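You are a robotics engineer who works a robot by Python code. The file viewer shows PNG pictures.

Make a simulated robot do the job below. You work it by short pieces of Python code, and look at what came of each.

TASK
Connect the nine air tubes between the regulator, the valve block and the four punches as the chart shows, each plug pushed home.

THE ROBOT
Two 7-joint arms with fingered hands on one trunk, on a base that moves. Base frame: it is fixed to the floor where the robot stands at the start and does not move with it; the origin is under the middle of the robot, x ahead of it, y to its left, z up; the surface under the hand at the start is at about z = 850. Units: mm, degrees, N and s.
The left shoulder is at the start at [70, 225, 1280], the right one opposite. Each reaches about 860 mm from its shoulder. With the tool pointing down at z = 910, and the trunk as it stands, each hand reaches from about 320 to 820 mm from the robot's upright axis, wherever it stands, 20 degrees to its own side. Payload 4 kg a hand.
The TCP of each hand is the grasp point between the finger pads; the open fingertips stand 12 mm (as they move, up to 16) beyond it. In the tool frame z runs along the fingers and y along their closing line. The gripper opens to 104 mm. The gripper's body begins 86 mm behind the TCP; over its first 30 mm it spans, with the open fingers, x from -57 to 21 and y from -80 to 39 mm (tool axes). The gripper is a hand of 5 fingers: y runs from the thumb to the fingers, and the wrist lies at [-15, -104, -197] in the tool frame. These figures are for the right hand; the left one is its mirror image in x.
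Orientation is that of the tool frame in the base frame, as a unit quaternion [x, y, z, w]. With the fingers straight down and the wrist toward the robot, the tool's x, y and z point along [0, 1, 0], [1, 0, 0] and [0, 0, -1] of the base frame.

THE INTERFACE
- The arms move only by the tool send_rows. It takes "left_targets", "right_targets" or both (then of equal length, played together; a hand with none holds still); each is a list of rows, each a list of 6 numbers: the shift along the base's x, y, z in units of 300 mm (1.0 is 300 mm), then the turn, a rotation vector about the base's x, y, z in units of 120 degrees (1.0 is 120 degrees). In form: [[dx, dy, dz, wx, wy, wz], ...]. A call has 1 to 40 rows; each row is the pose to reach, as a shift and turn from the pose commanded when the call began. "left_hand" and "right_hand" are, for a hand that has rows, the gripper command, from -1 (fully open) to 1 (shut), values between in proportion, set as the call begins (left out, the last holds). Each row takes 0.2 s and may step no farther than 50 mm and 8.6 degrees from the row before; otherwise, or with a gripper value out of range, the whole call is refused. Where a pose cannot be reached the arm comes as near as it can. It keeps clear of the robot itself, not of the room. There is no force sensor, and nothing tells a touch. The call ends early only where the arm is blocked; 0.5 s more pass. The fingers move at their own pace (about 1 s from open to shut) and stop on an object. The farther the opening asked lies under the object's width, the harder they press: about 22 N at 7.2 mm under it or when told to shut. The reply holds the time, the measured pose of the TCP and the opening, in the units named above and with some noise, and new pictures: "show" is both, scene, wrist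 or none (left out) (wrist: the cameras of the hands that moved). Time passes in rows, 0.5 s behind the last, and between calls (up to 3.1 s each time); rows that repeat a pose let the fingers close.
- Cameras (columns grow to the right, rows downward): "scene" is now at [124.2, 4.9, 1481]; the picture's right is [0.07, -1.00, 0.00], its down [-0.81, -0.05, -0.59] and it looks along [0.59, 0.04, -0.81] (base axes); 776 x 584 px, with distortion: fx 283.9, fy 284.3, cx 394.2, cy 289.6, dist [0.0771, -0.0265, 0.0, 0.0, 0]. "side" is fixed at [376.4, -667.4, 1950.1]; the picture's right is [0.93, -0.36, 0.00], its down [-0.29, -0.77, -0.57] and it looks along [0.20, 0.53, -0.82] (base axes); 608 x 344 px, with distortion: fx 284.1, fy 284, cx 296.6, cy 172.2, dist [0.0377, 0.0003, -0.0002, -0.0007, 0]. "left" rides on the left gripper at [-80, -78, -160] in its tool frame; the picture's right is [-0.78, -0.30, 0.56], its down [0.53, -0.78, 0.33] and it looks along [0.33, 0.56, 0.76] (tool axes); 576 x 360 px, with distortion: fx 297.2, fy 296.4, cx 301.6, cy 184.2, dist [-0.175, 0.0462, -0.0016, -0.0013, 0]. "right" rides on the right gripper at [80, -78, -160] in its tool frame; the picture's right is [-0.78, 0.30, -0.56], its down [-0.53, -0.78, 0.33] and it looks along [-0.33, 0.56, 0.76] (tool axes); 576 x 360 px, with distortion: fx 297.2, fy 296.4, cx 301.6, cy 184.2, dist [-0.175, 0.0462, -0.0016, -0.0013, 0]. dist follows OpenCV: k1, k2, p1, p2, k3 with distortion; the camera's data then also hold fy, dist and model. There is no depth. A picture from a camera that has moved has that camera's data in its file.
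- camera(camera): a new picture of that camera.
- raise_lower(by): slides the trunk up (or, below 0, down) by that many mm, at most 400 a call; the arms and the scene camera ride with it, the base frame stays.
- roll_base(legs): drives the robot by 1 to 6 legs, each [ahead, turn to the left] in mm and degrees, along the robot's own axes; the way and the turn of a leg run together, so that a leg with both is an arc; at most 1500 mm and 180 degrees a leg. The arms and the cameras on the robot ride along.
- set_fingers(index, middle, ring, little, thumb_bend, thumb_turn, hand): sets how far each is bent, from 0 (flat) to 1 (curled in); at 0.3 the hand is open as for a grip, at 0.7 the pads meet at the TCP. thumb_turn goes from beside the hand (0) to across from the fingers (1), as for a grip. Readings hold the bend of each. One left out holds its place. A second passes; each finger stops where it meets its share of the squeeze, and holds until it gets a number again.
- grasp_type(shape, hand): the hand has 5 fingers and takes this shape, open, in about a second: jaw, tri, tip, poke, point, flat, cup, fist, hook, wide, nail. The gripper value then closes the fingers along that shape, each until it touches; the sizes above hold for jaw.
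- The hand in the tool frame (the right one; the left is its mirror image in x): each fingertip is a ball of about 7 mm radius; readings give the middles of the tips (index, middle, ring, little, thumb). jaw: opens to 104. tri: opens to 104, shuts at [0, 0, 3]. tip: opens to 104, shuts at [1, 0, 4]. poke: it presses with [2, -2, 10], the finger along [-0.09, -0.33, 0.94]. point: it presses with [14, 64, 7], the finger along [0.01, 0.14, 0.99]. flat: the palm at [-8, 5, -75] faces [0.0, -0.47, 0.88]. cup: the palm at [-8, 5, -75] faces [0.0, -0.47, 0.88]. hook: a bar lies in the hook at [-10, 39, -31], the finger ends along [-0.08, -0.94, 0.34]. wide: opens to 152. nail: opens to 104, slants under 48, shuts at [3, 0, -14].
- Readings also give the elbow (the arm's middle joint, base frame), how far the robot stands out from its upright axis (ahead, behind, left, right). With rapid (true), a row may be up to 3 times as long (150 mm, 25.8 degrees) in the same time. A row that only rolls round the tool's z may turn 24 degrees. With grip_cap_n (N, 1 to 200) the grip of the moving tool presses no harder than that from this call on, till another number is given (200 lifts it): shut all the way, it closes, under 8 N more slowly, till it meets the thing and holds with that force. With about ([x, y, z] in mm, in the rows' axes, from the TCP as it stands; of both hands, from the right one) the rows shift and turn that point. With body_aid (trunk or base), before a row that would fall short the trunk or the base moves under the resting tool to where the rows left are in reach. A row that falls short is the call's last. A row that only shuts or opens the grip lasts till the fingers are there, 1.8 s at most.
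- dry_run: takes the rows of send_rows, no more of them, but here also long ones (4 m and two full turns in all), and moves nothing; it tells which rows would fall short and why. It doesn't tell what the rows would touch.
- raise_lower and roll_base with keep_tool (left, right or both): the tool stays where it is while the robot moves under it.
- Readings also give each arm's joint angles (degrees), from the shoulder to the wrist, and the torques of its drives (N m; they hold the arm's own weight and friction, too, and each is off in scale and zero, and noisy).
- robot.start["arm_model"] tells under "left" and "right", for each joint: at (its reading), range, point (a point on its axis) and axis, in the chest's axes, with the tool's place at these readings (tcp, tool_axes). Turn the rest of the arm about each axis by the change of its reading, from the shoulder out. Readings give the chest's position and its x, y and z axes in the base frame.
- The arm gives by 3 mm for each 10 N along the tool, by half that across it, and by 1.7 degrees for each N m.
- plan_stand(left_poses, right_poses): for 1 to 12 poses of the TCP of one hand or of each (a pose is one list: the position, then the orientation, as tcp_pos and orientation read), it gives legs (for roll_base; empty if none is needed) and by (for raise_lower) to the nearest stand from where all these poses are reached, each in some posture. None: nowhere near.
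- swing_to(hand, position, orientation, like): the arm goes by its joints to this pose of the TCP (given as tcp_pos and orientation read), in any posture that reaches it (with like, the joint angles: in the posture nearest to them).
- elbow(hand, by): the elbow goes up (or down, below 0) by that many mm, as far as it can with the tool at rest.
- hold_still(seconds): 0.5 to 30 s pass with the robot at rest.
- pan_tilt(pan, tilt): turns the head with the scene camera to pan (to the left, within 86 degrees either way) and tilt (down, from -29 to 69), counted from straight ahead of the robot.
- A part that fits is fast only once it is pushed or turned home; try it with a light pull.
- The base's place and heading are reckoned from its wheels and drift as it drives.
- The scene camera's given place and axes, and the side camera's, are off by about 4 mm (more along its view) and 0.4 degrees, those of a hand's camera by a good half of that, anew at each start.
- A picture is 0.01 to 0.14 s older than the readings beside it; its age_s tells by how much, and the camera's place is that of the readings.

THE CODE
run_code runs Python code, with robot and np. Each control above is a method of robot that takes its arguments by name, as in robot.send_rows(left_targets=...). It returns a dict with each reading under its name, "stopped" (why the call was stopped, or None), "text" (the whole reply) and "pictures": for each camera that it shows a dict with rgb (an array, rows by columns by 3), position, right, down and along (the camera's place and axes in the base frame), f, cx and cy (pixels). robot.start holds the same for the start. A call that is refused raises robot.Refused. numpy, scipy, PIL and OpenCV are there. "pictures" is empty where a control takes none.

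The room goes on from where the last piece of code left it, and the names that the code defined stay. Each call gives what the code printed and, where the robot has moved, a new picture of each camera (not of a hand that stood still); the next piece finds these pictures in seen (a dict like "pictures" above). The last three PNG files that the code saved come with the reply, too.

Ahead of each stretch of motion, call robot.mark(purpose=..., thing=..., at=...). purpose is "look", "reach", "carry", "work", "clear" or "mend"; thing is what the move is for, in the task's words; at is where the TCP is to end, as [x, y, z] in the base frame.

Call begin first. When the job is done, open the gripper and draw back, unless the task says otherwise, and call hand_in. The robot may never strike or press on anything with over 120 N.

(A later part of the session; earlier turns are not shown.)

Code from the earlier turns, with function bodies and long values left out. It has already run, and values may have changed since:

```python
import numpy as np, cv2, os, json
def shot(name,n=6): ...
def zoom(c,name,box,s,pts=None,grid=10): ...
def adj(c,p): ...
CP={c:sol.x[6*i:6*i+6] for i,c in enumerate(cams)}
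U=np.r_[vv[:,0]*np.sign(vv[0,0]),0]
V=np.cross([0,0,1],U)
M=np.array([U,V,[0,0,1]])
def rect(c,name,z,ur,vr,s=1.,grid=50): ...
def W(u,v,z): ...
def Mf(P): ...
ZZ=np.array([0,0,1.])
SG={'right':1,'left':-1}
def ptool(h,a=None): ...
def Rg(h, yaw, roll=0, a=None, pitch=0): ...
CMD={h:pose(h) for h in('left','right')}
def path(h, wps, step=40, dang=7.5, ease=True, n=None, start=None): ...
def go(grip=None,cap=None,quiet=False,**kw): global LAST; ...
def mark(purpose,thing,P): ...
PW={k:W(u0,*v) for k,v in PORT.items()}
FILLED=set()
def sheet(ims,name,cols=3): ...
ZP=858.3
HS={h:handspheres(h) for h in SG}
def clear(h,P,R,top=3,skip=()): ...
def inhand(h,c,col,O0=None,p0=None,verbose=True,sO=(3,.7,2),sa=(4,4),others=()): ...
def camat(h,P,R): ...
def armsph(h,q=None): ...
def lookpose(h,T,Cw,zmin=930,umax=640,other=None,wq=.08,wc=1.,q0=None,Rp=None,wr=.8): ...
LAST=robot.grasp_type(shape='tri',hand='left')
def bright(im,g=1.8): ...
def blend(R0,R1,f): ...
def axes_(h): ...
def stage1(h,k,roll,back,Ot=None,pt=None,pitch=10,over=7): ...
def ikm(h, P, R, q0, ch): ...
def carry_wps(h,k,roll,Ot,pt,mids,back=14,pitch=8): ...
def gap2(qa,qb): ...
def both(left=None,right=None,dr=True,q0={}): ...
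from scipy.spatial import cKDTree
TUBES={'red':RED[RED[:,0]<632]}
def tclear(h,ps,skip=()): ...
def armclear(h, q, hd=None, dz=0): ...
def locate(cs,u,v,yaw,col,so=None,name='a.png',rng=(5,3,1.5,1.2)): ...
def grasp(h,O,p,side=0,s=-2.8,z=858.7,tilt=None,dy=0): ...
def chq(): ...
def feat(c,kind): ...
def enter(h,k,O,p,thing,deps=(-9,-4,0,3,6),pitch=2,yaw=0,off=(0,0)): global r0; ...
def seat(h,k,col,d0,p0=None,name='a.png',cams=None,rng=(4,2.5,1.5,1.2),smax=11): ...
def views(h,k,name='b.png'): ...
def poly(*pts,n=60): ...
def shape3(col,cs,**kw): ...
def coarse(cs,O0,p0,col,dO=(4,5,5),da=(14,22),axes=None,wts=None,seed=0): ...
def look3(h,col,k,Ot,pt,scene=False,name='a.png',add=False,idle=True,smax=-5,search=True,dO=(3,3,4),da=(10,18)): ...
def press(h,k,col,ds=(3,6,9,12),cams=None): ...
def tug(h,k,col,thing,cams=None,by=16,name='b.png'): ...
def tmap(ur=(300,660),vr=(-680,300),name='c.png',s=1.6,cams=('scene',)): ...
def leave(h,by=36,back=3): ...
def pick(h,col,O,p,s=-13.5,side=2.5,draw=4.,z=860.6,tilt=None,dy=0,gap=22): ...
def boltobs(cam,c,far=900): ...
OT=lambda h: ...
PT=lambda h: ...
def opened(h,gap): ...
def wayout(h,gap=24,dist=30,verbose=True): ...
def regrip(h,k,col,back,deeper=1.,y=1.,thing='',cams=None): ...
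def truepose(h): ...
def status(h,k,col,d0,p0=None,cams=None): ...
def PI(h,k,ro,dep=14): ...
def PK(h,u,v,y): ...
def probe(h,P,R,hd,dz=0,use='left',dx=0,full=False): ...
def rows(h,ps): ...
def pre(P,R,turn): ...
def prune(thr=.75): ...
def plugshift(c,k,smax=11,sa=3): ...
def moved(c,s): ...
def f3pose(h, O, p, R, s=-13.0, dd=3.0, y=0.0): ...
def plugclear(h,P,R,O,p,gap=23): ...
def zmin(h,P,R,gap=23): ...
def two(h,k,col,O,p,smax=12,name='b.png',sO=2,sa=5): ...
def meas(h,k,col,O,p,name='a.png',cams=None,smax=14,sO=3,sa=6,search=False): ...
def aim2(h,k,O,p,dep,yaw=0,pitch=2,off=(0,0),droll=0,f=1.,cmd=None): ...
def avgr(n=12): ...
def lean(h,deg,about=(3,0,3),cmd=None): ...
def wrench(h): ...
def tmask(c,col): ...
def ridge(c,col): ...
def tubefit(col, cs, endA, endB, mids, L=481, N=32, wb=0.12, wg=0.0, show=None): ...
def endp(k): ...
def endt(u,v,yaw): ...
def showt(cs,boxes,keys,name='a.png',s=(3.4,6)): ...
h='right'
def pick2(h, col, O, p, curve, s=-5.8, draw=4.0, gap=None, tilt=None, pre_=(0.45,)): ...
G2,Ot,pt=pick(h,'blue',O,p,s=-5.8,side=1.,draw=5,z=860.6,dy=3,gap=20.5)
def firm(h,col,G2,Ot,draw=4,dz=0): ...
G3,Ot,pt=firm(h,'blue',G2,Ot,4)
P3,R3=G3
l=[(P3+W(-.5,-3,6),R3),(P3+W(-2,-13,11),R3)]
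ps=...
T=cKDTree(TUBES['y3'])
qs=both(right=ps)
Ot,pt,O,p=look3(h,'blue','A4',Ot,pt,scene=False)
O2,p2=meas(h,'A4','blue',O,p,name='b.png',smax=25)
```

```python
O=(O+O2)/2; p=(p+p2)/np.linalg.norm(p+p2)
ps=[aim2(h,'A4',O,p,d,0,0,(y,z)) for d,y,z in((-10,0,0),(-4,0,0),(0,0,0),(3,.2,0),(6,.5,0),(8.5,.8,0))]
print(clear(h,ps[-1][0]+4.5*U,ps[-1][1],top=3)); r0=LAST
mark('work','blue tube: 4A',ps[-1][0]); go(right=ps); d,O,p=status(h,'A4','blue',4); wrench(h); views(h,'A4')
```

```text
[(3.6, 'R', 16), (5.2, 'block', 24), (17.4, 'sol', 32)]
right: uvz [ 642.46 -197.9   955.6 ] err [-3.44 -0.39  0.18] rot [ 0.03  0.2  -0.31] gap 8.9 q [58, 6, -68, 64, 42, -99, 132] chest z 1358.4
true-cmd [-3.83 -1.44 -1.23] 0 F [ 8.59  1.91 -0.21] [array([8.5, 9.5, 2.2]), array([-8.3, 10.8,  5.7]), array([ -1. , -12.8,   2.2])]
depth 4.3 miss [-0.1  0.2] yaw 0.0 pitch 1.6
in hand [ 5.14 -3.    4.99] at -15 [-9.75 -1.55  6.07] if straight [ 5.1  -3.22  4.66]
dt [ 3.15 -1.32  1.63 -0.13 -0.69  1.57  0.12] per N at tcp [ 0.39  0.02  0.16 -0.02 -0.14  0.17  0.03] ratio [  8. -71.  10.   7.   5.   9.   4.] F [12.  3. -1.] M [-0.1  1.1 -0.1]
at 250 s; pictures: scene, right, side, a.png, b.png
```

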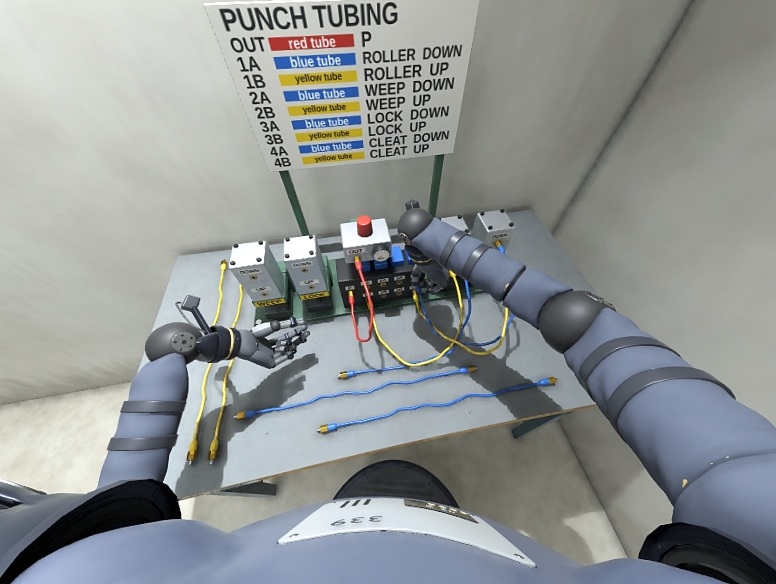

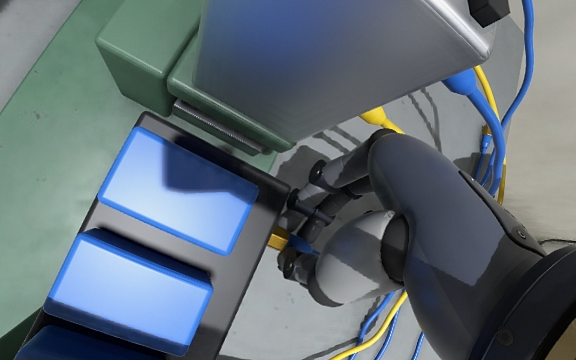

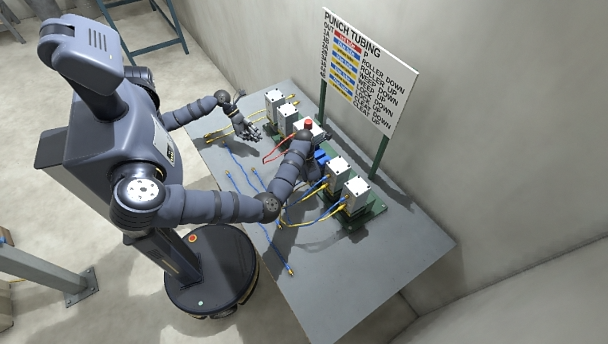

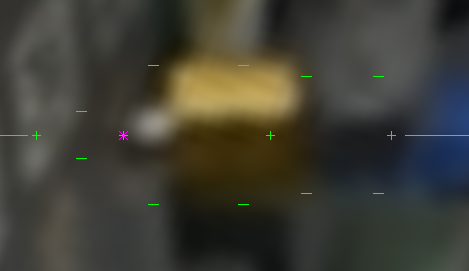

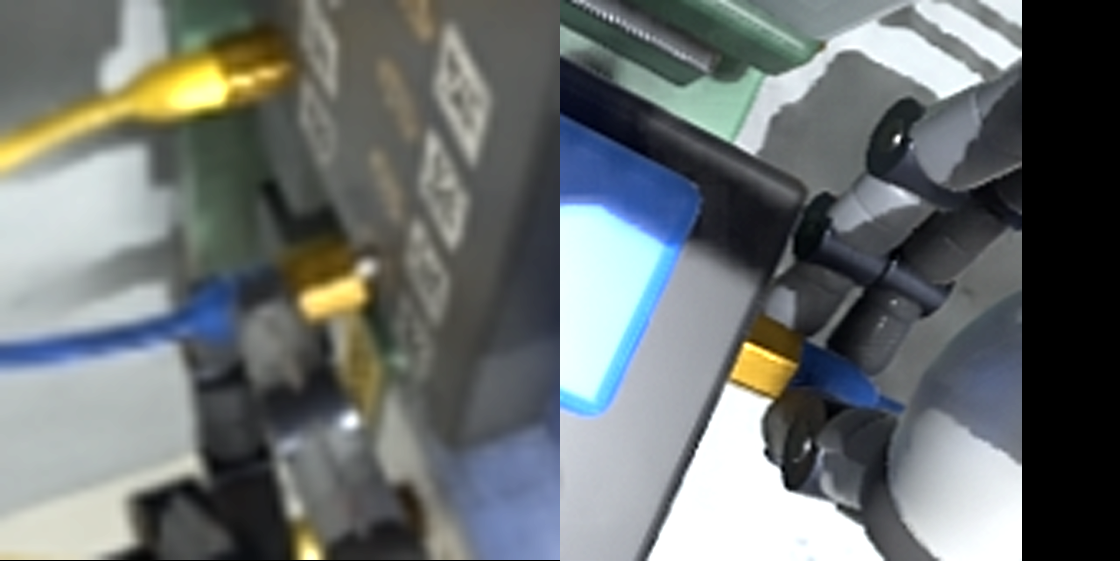

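```python
def push(h,k,col,ln=2.5,by=13.5,dv=1.,dz=0,thing=None):
    a=lean(h,ln/2,(9,0,4)); b=lean(h,ln,(9,0,4)); D=W(by,dv*SG[h],dz); ps=[(a[0]+.2*D,a[1])]+[(b[0]+f*D,b[1]) for f in(.45,.73,1)]
    mark('work',thing or f'{col} tube: {NAME[k]}',ps[-1][0]); go(**{h:ps}); r=status(h,k,col,8); wrench(h); views(h,k); return r
def pull(h,k,col,by=17,dv=1.2,dz=0):
    P0,R0=CMD[h]; P1=P0+W(-by,-dv*SG[h],dz); mark('work',f'{col} tube: {NAME[k]}',P1); go(**{h:[(P0+(P1-P0)*f,R0) for f in(.5,1)]}); r=status(h,k,col,9.5); wrench(h); views(h,k); return r
NAME={k:k[1]+k[0] for k in PW if k[0] in'AB'}; NAME.update(WD='WEEP DOWN',WU='WEEP UP',LD='LOCK DOWN',LU='LOCK UP')
d,O,p=push(h,'A4','blue',2.5,13.5,1.2,-.3)
```

```text
right: uvz [ 650.1  -197.58  955.4 ] err [-9.03 -1.14  0.64] rot [0.03 0.52 0.11] gap 8.8 q [58, 5, -68, 62, 40, -97, 132] chest z 1358.0
true-cmd [-9.45 -4.29 -0.18] 0 F [17.09  4.36 -1.71] [array([8.5, 9.5, 2.2]), array([-10.2,  10.9,   4.8]), array([ -4.8, -10.6,   2.5])]
depth 10.1 miss [ 0. -0.] yaw -0.0 pitch 1.6
in hand [ 2.65 -4.05  6.23] at -15 [-12.27  -2.68   6.73] if straight [ 2.63 -4.2   5.77]
dt [ 5.61 -2.72  2.42  0.24 -1.36  3.36  0.38] per N at tcp [ 0.4   0.02  0.15 -0.01 -0.14  0.17  0.03] ratio [  14. -140.   16.  -16.   10.   19.   11.] F [21.  6. -2.] M [-0.3  1.2 -0.1]
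at 251 s; pictures: scene, right, side, a.png, b.png
```

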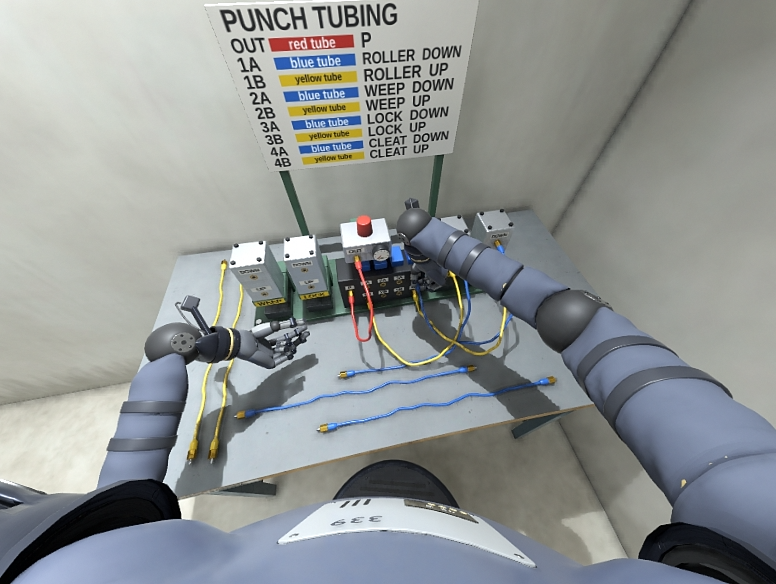

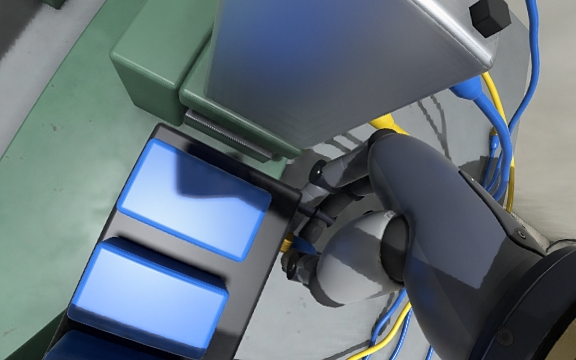

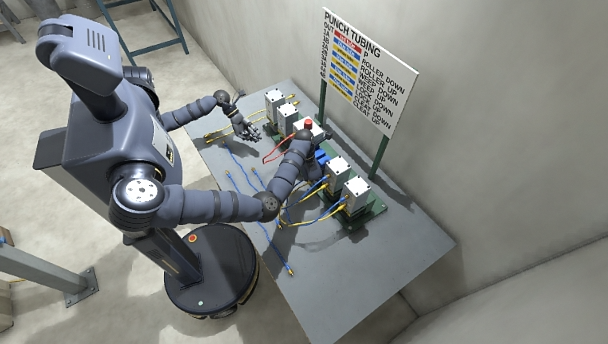

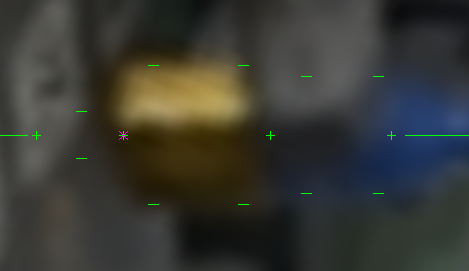

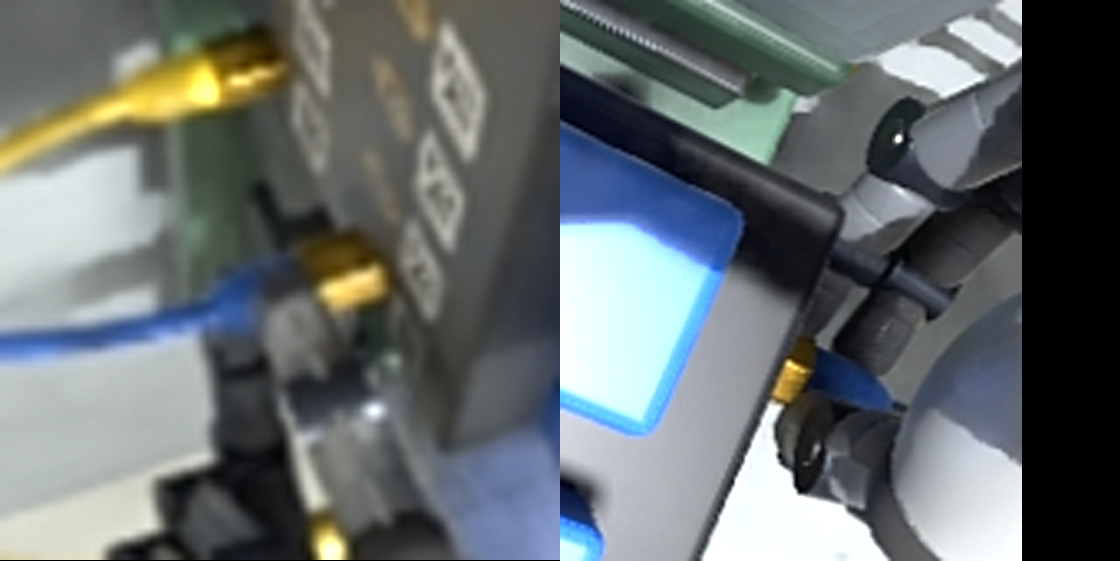

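```python
d,O,p=pull(h,'A4','blue',17,1.5,-.5)
```

```text
right: uvz [ 642.86 -196.99  955.3 ] err [0.7  0.88 1.04] rot [ 0.04 -0.19  0.1 ] gap 8.7 q [57, 7, -68, 67, 39, -98, 134] chest z 1358.2
true-cmd [0.26 0.04 0.64] 0 F [-2.09  0.85 -2.08] [array([ 8.5, 11.1,  2. ]), array([-9.6,  8.1,  4. ]), array([  1.9, -12. ,   2.2])]
depth 10.6 miss [ 0.1 -0.2] yaw -0.1 pitch 3.0
in hand [11.09 -1.65  5.96] at -15 [-3.83 -0.26  6.63] if straight [11.06 -1.94  4.96]
dt [-1.82 -0.64 -0.97 -0.42  0.43 -0.5  -0.17] per N at tcp [ 0.39  0.02  0.17 -0.03 -0.14  0.17  0.03] ratio [ -5. -39.  -6.  16.  -3.  -3.  -5.] F [ 0.  2. -2.] M [-0.5  0.7 -0.1]
at 252 s; pictures: scene, right, side, a.png, b.png
```

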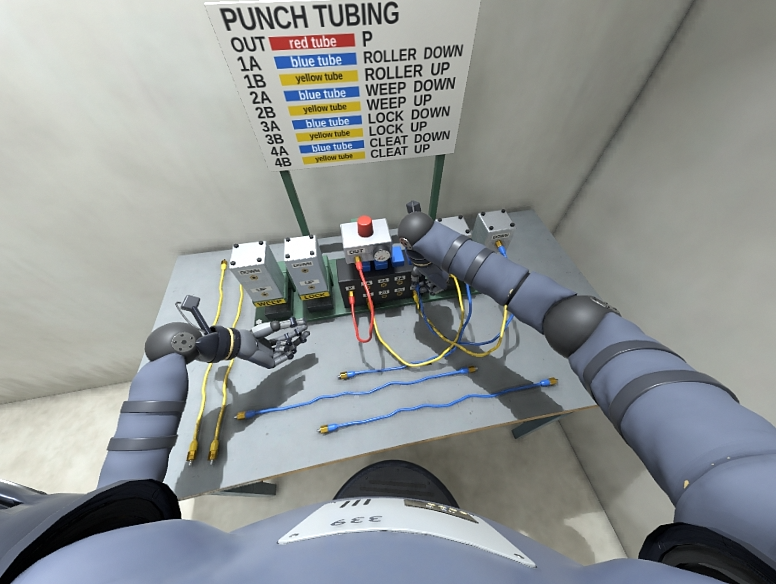

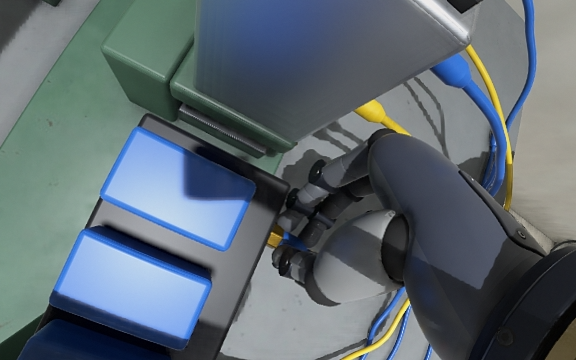

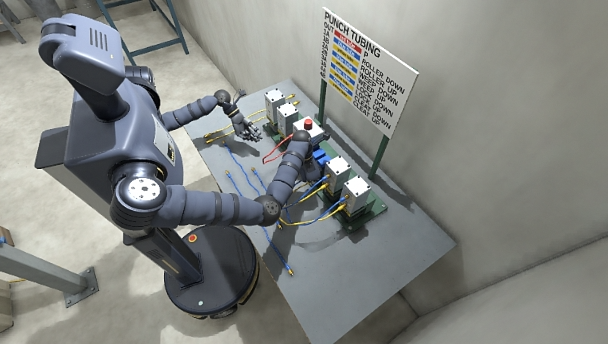

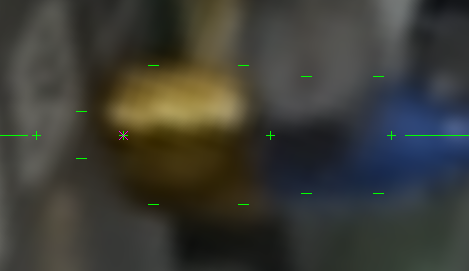

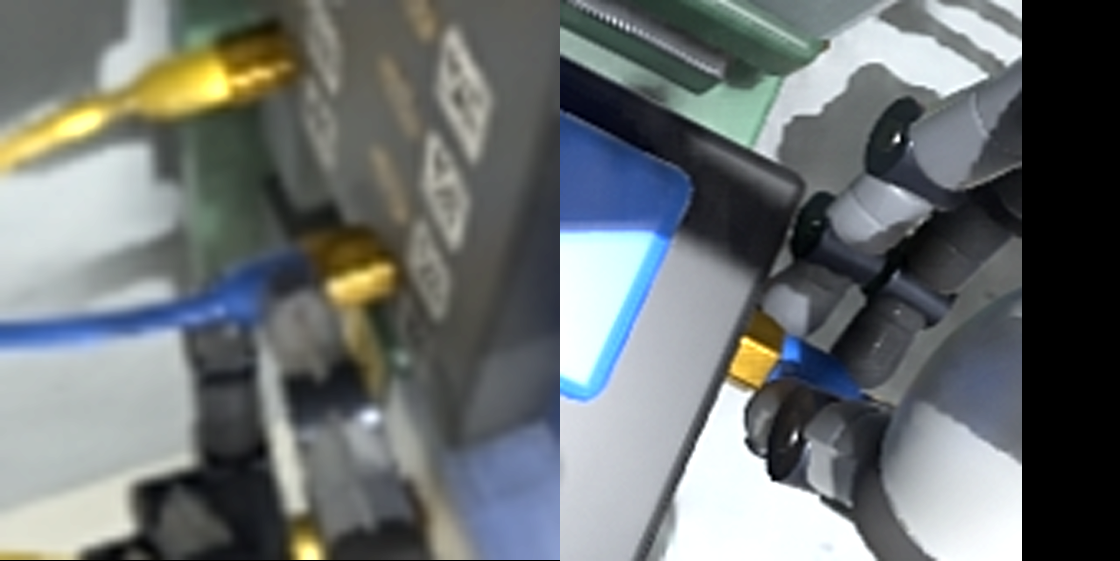

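```python
FILLED.add('A4')
cS=adj(shot('scene',10),CP['scene']); cD=adj(shot('side',10),CP['side']); cL=adj(shot('left',8),CP['left'])
def tmask(c,col):
    a=c['rgb'].astype(float); Rr,G,B=a[...,0],a[...,1],a[...,2]; S=Rr+G+B+30
    return {'yellow':((Rr+G)/2-B)/S>.10,'blue':((B-Rr)/S>.165)&(G>Rr+15),'red':(Rr-(G+B)/2)/S>.15}[col]
TUBES['y4']=tubefit('yellow',[cS,cD,cL],endp('B4'),endp('CU'),TUBES['y4'][10:-10:10])
TUBES['y3']=tubefit('yellow',[cS,cD,cL],endp('B1'),endp('RU'),TUBES['y3'][10:-10:10])
TUBES['ba']=tubefit('blue',[cS,cD,cL],endp('CD'),endp('A4'),[(545,-400,990),(490,-370,925),(480,-300,890),(500,-235,885),(545,-200,915)])
showt([cS,cD],[(320,210,560,450),(210,130,340,270)],('y3','bb','y4','ba'),s=(4,7))
for k in('y3','bb','y4','ba'): print(k,TUBES[k][::8].round(0).tolist())
O2y,p2y=locate([cS,cD],376,304,-180,'yellow',name='b.png'); O1y,p1y=locate([cS,cD],381,348,-180,'yellow',name='b.png')
sheet([bright(rect(c,None,ZP-3,(300,950),(150,450),1.5,50),1.1) for c in(cS,cD)],'c.png',2)
```

```text
y3 [[632.0, -63.0, 899.0], [576.0, -68.0, 889.0], [526.0, -88.0, 875.0], [482.0, -123.0, 868.0], [462.0, -174.0, 878.0], [473.0, -223.0, 902.0], [499.0, -261.0, 934.0], [543.0, -282.0, 962.0], [597.0, -287.0, 979.0]]
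bb [[631.0, -287.0, 1050.0], [573.0, -288.0, 1021.0], [528.0, -282.0, 972.0], [493.0, -265.0, 918.0], [479.0, -222.0, 874.0], [476.0, -158.0, 857.0], [475.0, -92.0, 857.0], [479.0, -27.0, 857.0]]
y4 [[632.0, -195.0, 899.0], [576.0, -199.0, 909.0], [524.0, -215.0, 925.0], [483.0, -249.0, 916.0], [463.0, -295.0, 888.0], [465.0, -349.0, 890.0], [501.0, -381.0, 919.0], [548.0, -396.0, 947.0], [598.0, -397.0, 975.0]]
ba [[632.0, -397.0, 1050.0], [581.0, -397.0, 1026.0], [535.0, -394.0, 992.0], [499.0, -382.0, 950.0], [479.0, -346.0, 912.0], [483.0, -292.0, 902.0], [507.0, -241.0, 912.0], [544.0, -201.0, 926.0], [597.0, -192.0, 943.0]]
plug [377.83 305.89 858.29] yaw 179.3 pitch -0.1 x [-1.83 -1.89 -0.01 -0.66 -0.13  0.46  0.59] sd [0.28 0.27 0.3  1.41 0.95] n [35, 31] cost 62.3
plug [378.39 346.91 858.19] yaw 177.2 pitch 0.1 x [ 2.61  1.09 -0.11 -2.85  0.09  0.33  0.07] sd [0.43 0.29 0.3  1.92 0.99] n [23, 22] cost 33.8
at 252 s; pictures: a.png, b.png, c.png
```

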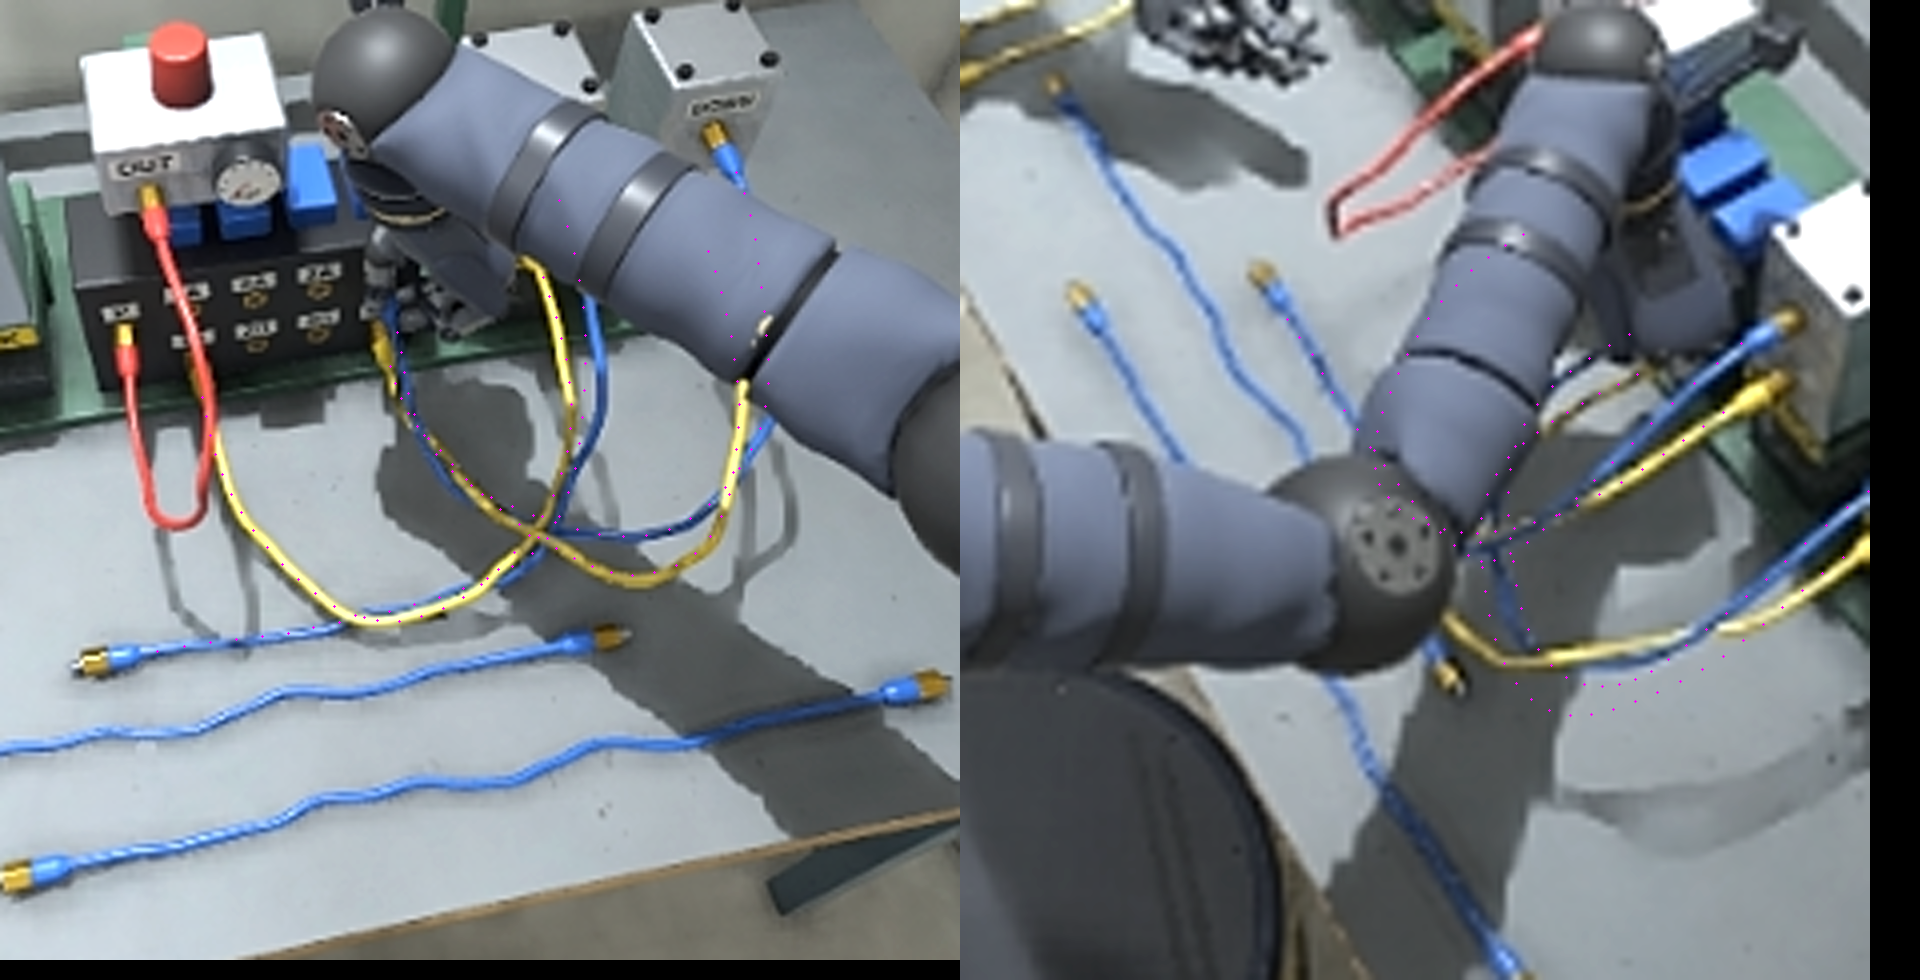

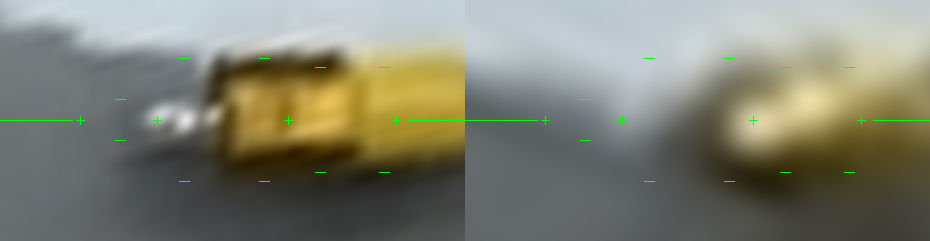

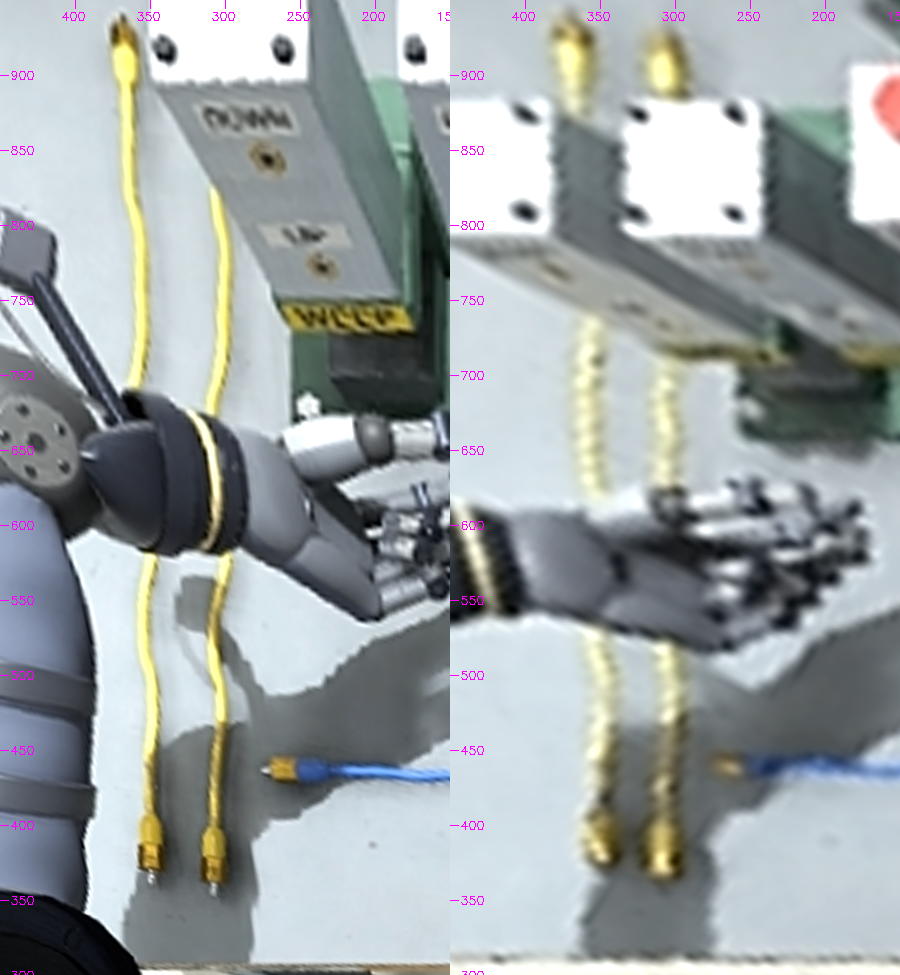

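```python
TUBES['y4']=poly([632,-195,899],[576,-199,908],[524,-215,920],[483,-249,920],[460,-295,918],[465,-342,925],[501,-377,945],[548,-394,965],[598,-397,980],[631,-397,985])
TUBES['ba']=poly([632,-397,1050],[581,-399,1032],[535,-396,1000],[499,-380,960],[482,-342,925],[485,-292,905],[507,-241,908],[544,-201,926],[597,-192,943],[631,-194,951])
h='left'; OtL=np.array([7,-1,4.])@axes_(h); ptL=np.array([1,-.1,0])@axes_(h); ptL/=np.linalg.norm(ptL)
for k in('B3','B2'):
  for ro in(-10,-5,0,5,10,15,20,25,30):
    a=stage1(h,k,ro,-13,OtL,ptL,3); q,e,m=ikm(h,*a,[60,5,-65,70,35,-95,145],chq()); print(k,ro,clear(h,*a,top=4),{kk:v[0] for kk,v in tclear(h,[a],skip=('bb',)).items()},q.round(),round(e,1),round(m),armclear(h,q)[:2])
```

```text
B3 -10 [(-15.5, 'R', 0), (-14.5, 'plugRD', 8), (-13.0, 'plugA4', 32), (0.2, 'plugB4', 31)] {'red': 65, 'y3': 27, 'y4': 18, 'ba': 7} [  61.  -19.  -90.   24.   44. -105.  161.] 37.9 0 ((8, 'R'), (12, 'ba'))
B3 -5 [(-13.0, 'plugA4', 32), (-9.8, 'R', 1), (-4.7, 'plugRD', 8), (3.2, 'plugB4', 31)] {'red': 58, 'y3': 41, 'y4': 20, 'ba': 6} [  62.  -19.  -90.   23.   46. -102.  160.] 24.1 0 ((11, 'R'), (8, 'ba'))
B3 0 [(-13.0, 'plugA4', 32), (4.6, 'block', 33), (4.9, 'R', 1), (6.2, 'plugB4', 31)] {'red': 51, 'y3': 54, 'y4': 22, 'ba': 7} [ 62. -19. -90.  22.  49. -99. 160.] 10.5 0 ((10, 'block'), (7, 'ba'))
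B3 5 [(-8.4, 'plugA4', 32), (4.7, 'block', 33), (9.2, 'plugB4', 31), (20.3, 'R', 1)] {'red': 45, 'y3': 52, 'y4': 24, 'ba': 10} [ 59. -17. -75.  25.  35. -99. 158.] 0.0 2 ((5, 'block'), (10, 'ba'))
B3 10 [(-2.9, 'plugA4', 32), (4.8, 'block', 33), (12.2, 'plugB4', 31), (21.7, 'sol', 33)] {'red': 40, 'y3': 47, 'y4': 26, 'ba': 13} [  56.  -11.  -69.   38.   32. -101.  160.] 0.0 8 ((5, 'block'), (13, 'ba'))
B3 15 [(3.0, 'plugA4', 32), (4.8, 'block', 33), (14.2, 'plugB4', 30), (21.6, 'sol', 33)] {'red': 35, 'y3': 43, 'y4': 27, 'ba': 18} [  52.   -6.  -64.   46.   29. -101.  159.] 0.0 13 ((5, 'block'), (18, 'ba'))
B3 20 [(4.8, 'block', 33), (8.9, 'plugA4', 32), (10.6, 'reg', 2), (13.3, 'gauge', 10)] {'red': 32, 'y3': 40, 'y4': 27, 'ba': 22} [  49.   -3.  -58.   53.   26. -100.  158.] 0.0 14 ((5, 'block'), (22, 'ba'))
B3 25 [(-6.5, 'reg', 2), (3.9, 'gauge', 10), (4.8, 'block', 33), (14.8, 'plugA4', 32)] {'red': 30, 'y3': 36, 'y4': 28, 'ba': 27} [ 46.  -1. -54.  59.  25. -99. 157.] 0.0 15 ((-6, 'reg'), (25, 'red'))
B3 30 [(-15.5, 'reg', 0), (-2.5, 'gauge', 10), (4.8, 'block', 33), (15.9, 'plugB4', 30)] {'red': 22, 'y3': 33, 'y4': 28, 'ba': 31} [ 43.   2. -51.  63.  26. -96. 156.] 0.0 16 ((-16, 'reg'), (16, 'red'))
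B2 -10 [(3.3, 'plugRD', 8), (4.2, 'block', 33), (10.8, 'plugB1', 23), (17.5, 'R', 8)] {'red': 22, 'y3': 21, 'y4': 52, 'ba': 32} [  60.  -19.  -90.   19.   43. -105.  158.] 11.1 0 ((10, 'block'), (14, 'red'))
B2 -5 [(4.4, 'block', 33), (8.5, 'plugB1', 23), (21.8, 'plugRD', 8), (21.9, 'R', 8)] {'red': 15, 'y3': 18, 'y4': 54, 'ba': 36} [  59.  -17.  -82.   22.   37. -104.  157.] 0.0 2 ((4, 'block'), (15, 'red'))
B2 0 [(4.6, 'block', 33), (6.3, 'plugB1', 23), (21.8, 'gauge', 11), (22.2, 'sol', 33)] {'red': 10, 'y3': 16, 'y4': 56, 'ba': 40} [  57.   -9.  -77.   37.   35. -106.  160.] 0.0 9 ((5, 'block'), (10, 'red'))
B2 5 [(4.4, 'plugB1', 23), (4.7, 'block', 33), (11.6, 'gauge', 10), (17.0, 'reg', 2)] {'red': 6, 'y3': 14, 'y4': 59, 'ba': 45} [  54.   -5.  -71.   46.   32. -107.  161.] 0.0 8 ((5, 'block'), (6, 'red'))
B2 10 [(0.5, 'reg', 2), (2.5, 'gauge', 10), (2.6, 'plugB1', 22), (4.8, 'block', 33)] {'red': 3, 'y3': 12, 'y4': 61, 'ba': 50} [  51.   -1.  -65.   53.   28. -106.  160.] 0.0 9 ((0, 'reg'), (3, 'red'))
B2 15 [(-15.5, 'reg', 2), (-3.2, 'gauge', 10), (0.9, 'plugB1', 22), (4.8, 'block', 33)] {'red': 2, 'y3': 10, 'y4': 64, 'ba': 56} [  48.    2.  -61.   59.   27. -105.  159.] 0.0 10 ((-16, 'reg'), (2, 'red'))
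B2 20 [(-15.5, 'reg', 0), (-9.0, 'gauge', 6), (-0.1, 'plugB1', 22), (4.8, 'block', 33)] {'red': -4, 'y3': 9, 'y4': 67, 'ba': 62} [  46.    4.  -58.   64.   27. -103.  158.] 0.0 12 ((-16, 'reg'), (-4, 'red'))
B2 25 [(-15.5, 'reg', 0), (-9.0, 'gauge', 6), (-7.7, 'knob', 2), (-0.6, 'plugB1', 22)] {'red': -11, 'y3': 8, 'y4': 69, 'ba': 67} [  43.    7.  -55.   68.   28. -100.  157.] 0.0 15 ((-16, 'reg'), (-11, 'red'))
B2 30 [(-15.5, 'reg', 0), (-9.0, 'gauge', 6), (-7.5, 'knob', 3), (-2.1, 'plugB1', 21)] {'red': -16, 'y3': 5, 'y4': 69, 'ba': 69} [ 41.   9. -52.  72.  28. -98. 156.] 0.0 16 ((-16, 'reg'), (-16, 'red'))
at 252 s; pictures: none, as the robot has not moved
```

```python
def obstacles(extra=(),skip=()):
    S=[np.c_[G[::(8 if len(G)>200 else 1)],np.full(len(G[::(8 if len(G)>200 else 1)]),4.)] for k,G in TUBES.items() if len(G) and k not in skip]
    for k in FILLED:
        q=Mf(PW[k]); S.append(np.array([[q[0]-x,q[1],q[2],7.5] for x in(4,12,20,28,34)]))
    return np.concatenate(S+list(extra))
def handobs(h,P,R,q=None,tips=False):
    S=HS[h] if tips else np.delete(HS[h],[24,25,30],0); out=np.c_[(P+S[:,:3]@R.T)@M.T,S[:,3]]
    if q is not None: A=armsph(h,q); out=np.r_[out,np.c_[A[:,:3]@M.T,A[:,3]][:-len(HS[h])] if len(A)>len(HS[h]) else np.c_[A[:,:3]@M.T,A[:,3]][A[:,3]>36]]
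    return out
def sight(C,T,S):
    # smallest miss of the sight line, scaled to the target's distance
    D=C-T; L=np.linalg.norm(D); D=D/L; X=S[:,:3]-T; t=np.clip(X@D,0,L-5); m=np.linalg.norm(X-t[:,None]*D,axis=1)-S[:,3]; return (m*L/(L-t+20)).min()
def viewscore(C,k,h,ro,Ot,pt,extra=(),pit=3):
    out=[]
    for back in(15,-10):
        a=stage1(h,k,ro,back,Ot,pt,pit); key=(h,k,ro,back)
        if key not in QC: QC[key]=handobs(h,*a,ikm(h,*a,[55,0,-65,55,30,-100,150],chq())[0])
        S=np.r_[obstacles(extra),QC[key]]; q=Mf(PW[k]); out.append(min(sight(C,q-[back+x,0,0],S) for x in((4,11,18) if back>0 else(11,16))))
    return min(out)
QC={}; print(len(armsph('left')),armsph('left')[:,3])
res=[]
for u in range(400,621,20):
  for v in range(-520,-219,20):
    for z in range(1000,1241,20):
        C=np.array([u,v,z],float); a=viewscore(C,'B3','left',19,OtL,ptL); 
        if a>3: res.append((u,v,z,a,viewscore(C,'B2','left',2,OtL,ptL)))
res=np.array(res); print(len(res)); r=res[np.argsort(-np.minimum(res[:,3],res[:,4]))]; print(r[:25].round(0))
```

```text
45 [15.5 15.5 15.5 15.5  9.   9.   9.   9.  37.  37.  36.  26.  26.  21.  21.  21.  11.  11.  11.  11.   9.   9.   8.   8.   7.   7.   9.   8.   8.   8.   9.
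 10.  13.  17.  42.  42.  42.  42.  42.  42.  42.  50.  50.  50.  50. ]
302
[[ 620. -420. 1000.    9.    6.]
 [ 620. -460. 1020.    9.    6.]
 [ 620. -500. 1040.   10.    5.]
 [ 620. -400. 1000.   10.    5.]
 [ 620. -440. 1020.   10.    5.]
 [ 620. -480. 1000.    6.    5.]
 [ 600. -500. 1000.    5.    6.]
 [ 620. -500. 1000.    5.    7.]
 [ 620. -480. 1040.   10.    5.]
 [ 580. -500. 1000.    5.    5.]
 [ 620. -520. 1060.   11.    5.]
 [ 400. -220. 1000.    8.    5.]
 [ 620. -380. 1000.   11.    5.]
 [ 600. -480. 1020.    6.    5.]
 [ 620. -420. 1020.   11.    5.]
 [ 600. -520. 1040.    9.    5.]
 [ 620. -460. 1040.   11.    5.]
 [ 620. -500. 1060.   10.    5.]
 [ 580. -520. 1000.    4.    6.]
 [ 560. -520. 1000.    4.    5.]
 [ 600. -520. 1000.    4.    7.]
 [ 600. -420. 1000.    9.    4.]
 [ 620. -520. 1000.    4.    8.]
 [ 600. -460. 1020.    9.    4.]
 [ 600. -500. 1040.   10.    4.]]
at 252 s; pictures: none, as the robot has not moved
```

```python
res=[]
for u in range(320,561,20):
  for v in range(-520,-159,20):
    for z in range(1000,1241,20):
        if not(u<=400 or (u<=480 and z>=1080) or z>=1160): continue
        C=np.array([u,v,z],float); a=viewscore(C,'B3','left',19,OtL,ptL)
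        if a>0: res.append((u,v,z,a,viewscore(C,'B2','left',2,OtL,ptL)))
res=np.array(res); print(len(res)); r=res[np.argsort(-np.minimum(res[:,3],res[:,4]))]; print(r[:22].round(0))
r=res[res[:,1]<=-320]; print(r[np.argsort(-np.minimum(r[:,3],r[:,4]))][:12].round(0))
print('scene',viewscore(Mf(cS['position']),'B3','left',19,OtL,ptL),viewscore(Mf(cS['position']),'B2','left',2,OtL,ptL),'side',viewscore(Mf(cD['position']),'B3','left',19,OtL,ptL))
```

```text
650
[[ 320. -180. 1000.   14.   13.]
 [ 340. -180. 1000.   14.   12.]
 [ 360. -180. 1000.   13.   12.]
 [ 320. -200. 1000.   13.   11.]
 [ 320. -160. 1000.   12.   11.]
 [ 380. -180. 1000.   12.   11.]
 [ 340. -200. 1000.   12.   10.]
 [ 320. -200. 1020.   11.   10.]
 [ 340. -160. 1000.   11.   10.]
 [ 400. -180. 1000.   12.   10.]
 [ 320. -200. 1040.   10.   10.]
 [ 340. -200. 1020.   11.   10.]
 [ 360. -200. 1000.   12.   10.]
 [ 320. -180. 1020.   12.    9.]
 [ 320. -220. 1000.   12.    9.]
 [ 360. -160. 1000.   10.    9.]
 [ 340. -180. 1020.   11.    9.]
 [ 340. -200. 1040.    9.    9.]
 [ 360. -180. 1020.   10.    9.]
 [ 380. -180. 1020.   10.    9.]
 [ 360. -200. 1020.   10.    9.]
 [ 400. -180. 1020.   10.    9.]]
[[ 340. -520. 1000.    4.    3.]
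 [ 380. -520. 1000.    4.    3.]
 [ 360. -520. 1000.    4.    3.]
 [ 400. -500. 1000.    5.    3.]
 [ 360. -500. 1000.    4.    3.]
 [ 380. -500. 1000.    5.    2.]
 [ 380. -480. 1000.    5.    2.]
 [ 400. -480. 1000.    6.    2.]
 [ 400. -520. 1020.    7.    2.]
 [ 400. -460. 1000.    6.    2.]
 [ 380. -520. 1020.    7.    1.]
 [ 320. -360. 1000.    5.    1.]]
scene -13.632118650313144 -9.395940771250187 side -5.6557468652827545
at 252 s; pictures: none, as the robot has not moved
```

```python
for v in(-220,-240,-260,-280,-300,-340,-380):
    r=res[(res[:,1]==v)&(res[:,0]>=360)]; print(v,r[np.argsort(-np.minimum(r[:,3],r[:,4]))][:4].round(0).tolist())
hL='left'; aB3=stage1(hL,'B3',19,0,OtL,ptL,3); qB3=ikm(hL,*aB3,[55,0,-65,55,30,-100,150],chq())[0]; aB2=stage1(hL,'B2',2,0,OtL,ptL,3); qB2=ikm(hL,*aB2,[55,0,-65,55,30,-100,150],chq())[0]
oth=np.r_[armsph(hL,qB3),armsph(hL,qB2)]
for Cw in(W(400,-230,1080),W(400,-260,1100),W(380,-280,1100)):
  for Rp in(Rg('right',90,0),Rg('right',60,20)):
    P_,R_,q_=lookpose('right',PW['B3']+W(-15,20,0),Cw,zmin=900,other=oth,Rp=Rp,wr=.3); print('   ',armclear('right',q_),gap2([qB3,qB2],[q_]))
```

```text
-220 [[360.0, -220.0, 1000.0, 10.0, 7.0], [360.0, -220.0, 1020.0, 8.0, 6.0], [380.0, -220.0, 1000.0, 9.0, 6.0], [360.0, -220.0, 1040.0, 7.0, 6.0]]
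-240 [[360.0, -240.0, 1000.0, 9.0, 6.0], [360.0, -240.0, 1020.0, 7.0, 4.0], [380.0, -240.0, 1000.0, 8.0, 4.0], [360.0, -240.0, 1040.0, 5.0, 4.0]]
-260 [[360.0, -260.0, 1000.0, 5.0, 4.0], [360.0, -260.0, 1020.0, 6.0, 3.0], [380.0, -260.0, 1000.0, 2.0, 2.0], [360.0, -260.0, 1040.0, 4.0, 2.0]]
-280 [[360.0, -280.0, 1040.0, 2.0, -0.0], [360.0, -280.0, 1060.0, 1.0, -1.0]]
-300 []
-340 [[360.0, -340.0, 1000.0, 5.0, -0.0], [380.0, -340.0, 1000.0, 6.0, -1.0], [360.0, -340.0, 1020.0, 2.0, -2.0], [400.0, -340.0, 1000.0, 5.0, -2.0]]
-380 [[360.0, -380.0, 1000.0, 3.0, -2.0], [360.0, -380.0, 1020.0, 5.0, -2.0], [400.0, -380.0, 1020.0, 0.0, -3.0], [380.0, -380.0, 1020.0, 5.0, -4.0]]
look q [ 52.  54. -97. 113.   3. -39.  90.] tcp [ 504.38 -277.96  921.73] cam [ 400.15 -229.82 1080.13] px [[191.86  60.38]] z [ 0.15  0.2  -0.97] y [ 0.99 -0.02  0.15] pen [0. 0. 0. 0.] turn 10.514792268783973
    ((126, 'R'), (-2, 'y3'), 908) [108  97]
look q [ 17.  51. -60. 117.  -2. -52.  91.] tcp [ 480.55 -290.28  913.24] cam [ 400.37 -229.94 1081.18] px [[108.56  66.07]] z [ 0.22  0.26 -0.94] y [ 0.91 -0.4   0.1 ] pen [0.31 0.   0.   0.  ] turn 29.337337520724557
    ((154, 'R'), (0, 'ba'), 900) [135 128]
look q [ 53.  59. -94. 115.   8. -37.  86.] tcp [ 502.26 -309.23  940.72] cam [ 400.15 -259.83 1100.1 ] px [[158.1   62.38]] z [ 0.15  0.21 -0.97] y [ 0.99 -0.05  0.15] pen [0. 0. 0. 0.] turn 10.769060563209399
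    ((129, 'R'), (18, 'ba'), 927) [127 110]
look q [  54.   59. -103.  118.    4.  -45.  122.] tcp [ 458.73 -291.21  916.14] cam [ 400.41 -259.89 1100.23] px [[108.27  66.07]] z [ 0.14  0.42 -0.89] y [ 0.89 -0.45 -0.08] pen [0. 0. 0. 0.] turn 25.11277866455899
    ((173, 'R'), (0, 'y4'), 900) [147 141]
look q [ 50.  64. -92. 116.   3. -32.  89.] tcp [ 488.3  -323.45  943.05] cam [ 380.17 -279.82 1100.13] px [[155.23  62.56]] z [ 0.18  0.24 -0.95] y [ 0.98 -0.04  0.18] pen [0. 0. 0. 0.] turn 13.161361115670678
    ((145, 'C'), (10, 'ba'), 929) [148 129]
look q [ 11.  58. -54. 116.  16. -32.  92.] tcp [ 448.76 -274.07  917.23] cam [ 380.04 -280.24 1100.28] px [[152.71  82.38]] z [ 0.16  0.59 -0.79] y [ 0.91 -0.39 -0.11] pen [0.21 0.   0.   0.  ] turn 33.359610344999226
    ((183, 'R'), (-3, 'y4'), 900) [168 163]
at 252 s; pictures: none, as the robot has not moved
```

```python
for Cw in(W(330,-225,1050),W(320,-240,1060),W(310,-230,1040)):
    P_,R_,q_=lookpose('right',PW['B3']+W(-15,20,0),Cw,zmin=893,other=oth,Rp=Rg('right',75,-5),wr=.5); C=Mf(camat('right',P_,R_)['position']); print('   ',armclear('right',q_),gap2([qB3,qB2],[q_]),viewscore(C,'B3','left',19,OtL,ptL),viewscore(C,'B2','left',2,OtL,ptL))
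    if Cw@V<-235: RL_=(P_,R_)
h='right'; l0,w0=wayout(h,24); print(Mf(w0[0]))
mids=[w0,(W(560,-215,1000),Rg(h,20,12)),(W(470,-255,985),Rg(h,52,3)),RL_]
pr=l0*2+path(h,mids,step=44,start=l0[-1])
keep=HS[h]; HS[h]=opened(h,24); print([clear(h,*q,top=1)[0][:2] for q in pr[:9]]); print(tclear(h,pr[3:])); HS[h]=keep
h='left'; G=grasp(h,O2y+2*U,p2y,side=2,s=-5.8,z=860.3); H=(G[0]+26*ZZ,G[1]); PL,RL=CMD[h]; print(Mf(PL),(axes_(h)@RL.T@M.T).round(2))
pl=path(h,[(W(490,200,965),blend(RL,G[1],.45)),(W(400,290,915),blend(RL,G[1],.9)),H],step=44)
qs=both(left=pl,right=pr); print([armclear('left',q) for q in qs['left'][::4]]); print([armclear('right',q) for q in qs['right'][::3]])
```

```text
look q [  40.   58. -100.  118.  -33.  -52.  120.] tcp [ 451.32 -286.12  909.73] cam [ 330.36 -224.64 1050.65] px [[159.27  62.03]] z [ 0.36  0.2  -0.91] y [ 0.92 -0.22  0.32] pen [0. 0. 0. 0.] turn 17.43602801581648
    ((185, 'plate'), (0, 'y4'), 893) [163 158] 7.027980161975543 6.561411635875389
look q [ 34.  62. -92. 121. -33. -48. 118.] tcp [ 440.52 -300.31  918.65] cam [ 320.36 -239.67 1060.63] px [[148.69  62.75]] z [ 0.36  0.21 -0.91] y [ 0.92 -0.23  0.31] pen [0. 0. 0. 0.] turn 17.399122667061228
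    ((198, 'plate'), (-1, 'y4'), 902) [176 169] 5.741521880895666 5.354430322944893
look q [  41.   59. -104.  119.  -41.  -54.  125.] tcp [ 439.99 -295.69  910.38] cam [ 310.31 -229.62 1041.1 ] px [[153.98  62.39]] z [ 0.42  0.17 -0.89] y [ 0.9  -0.2   0.38] pen [0.16 0.   0.   0.  ] turn 20.145957201329374
    ((197, 'plate'), (2, 'y4'), 893) [177 170] 8.282432988200723 7.29310696564488
way out: clear 3.8 tubes 14 ang -15 roll 0 back 4
[ 638.03 -201.43  984.05]
[(1.1, 'plugA4'), (1.1, 'plugA4'), (8.7, 'plugA4'), (14.2, 'plugRD'), (21.2, 'plugRD'), (38.1, 'plugRD'), (54.1, 'plugRD'), (69.7, 'plugRD'), (87.7, 'plugRD')]
{'red': (107, 2), 'y3': (35, 0), 'bb': (20, 3), 'y4': (-3, 13), 'ba': (20, 13)}
[563.72  96.36 981.41] [[ 0.97  0.25 -0.04]
 [-0.07  0.12 -0.99]
 [ 0.24 -0.96 -0.14]]
left 24 margin -106 end q [ 70   8 131 105 -77 -95 161] clear (81.7, 'W', 1)
right 17 margin 14 end q [  59   58 -123  121  -35  -56  133] clear (-4.1, 'plugA4', 30)
arms apart 254 at 16
['left hand would fall short: row 11, 12, 13, 14, 15, 16, 17, 18, 19, 20, 21, 22, 23, 24 (row 11: joint 6, 7 at its end (1 is at the shoulder); short by 13.0 mm and 8.0 degrees; another posture of the arm reaches the last pose; with body_aid the robot looks for a place from which the rows are in reach']
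[((82, 'W'), (109, 'red'), 944), ((118, 'W'), (145, 'red'), 946), ((144, 'W'), (183, 'red'), 947), ((179, 'plate'), (202, 'bb'), 904), ((179, 'plate'), (234, 'red'), 841), ((169, 'W'), (229, 'red'), 903)]
[((14, 'block'), (8, 'ba'), 938), ((27, 'R'), (21, 'bb'), 975), ((85, 'R'), (22, 'bb'), 985), ((142, 'R'), (34, 'bb'), 978), ((175, 'R'), (37, 'bb'), 958), ((198, 'R'), (2, 'y4'), 909)]
at 252 s; pictures: scene, side
```

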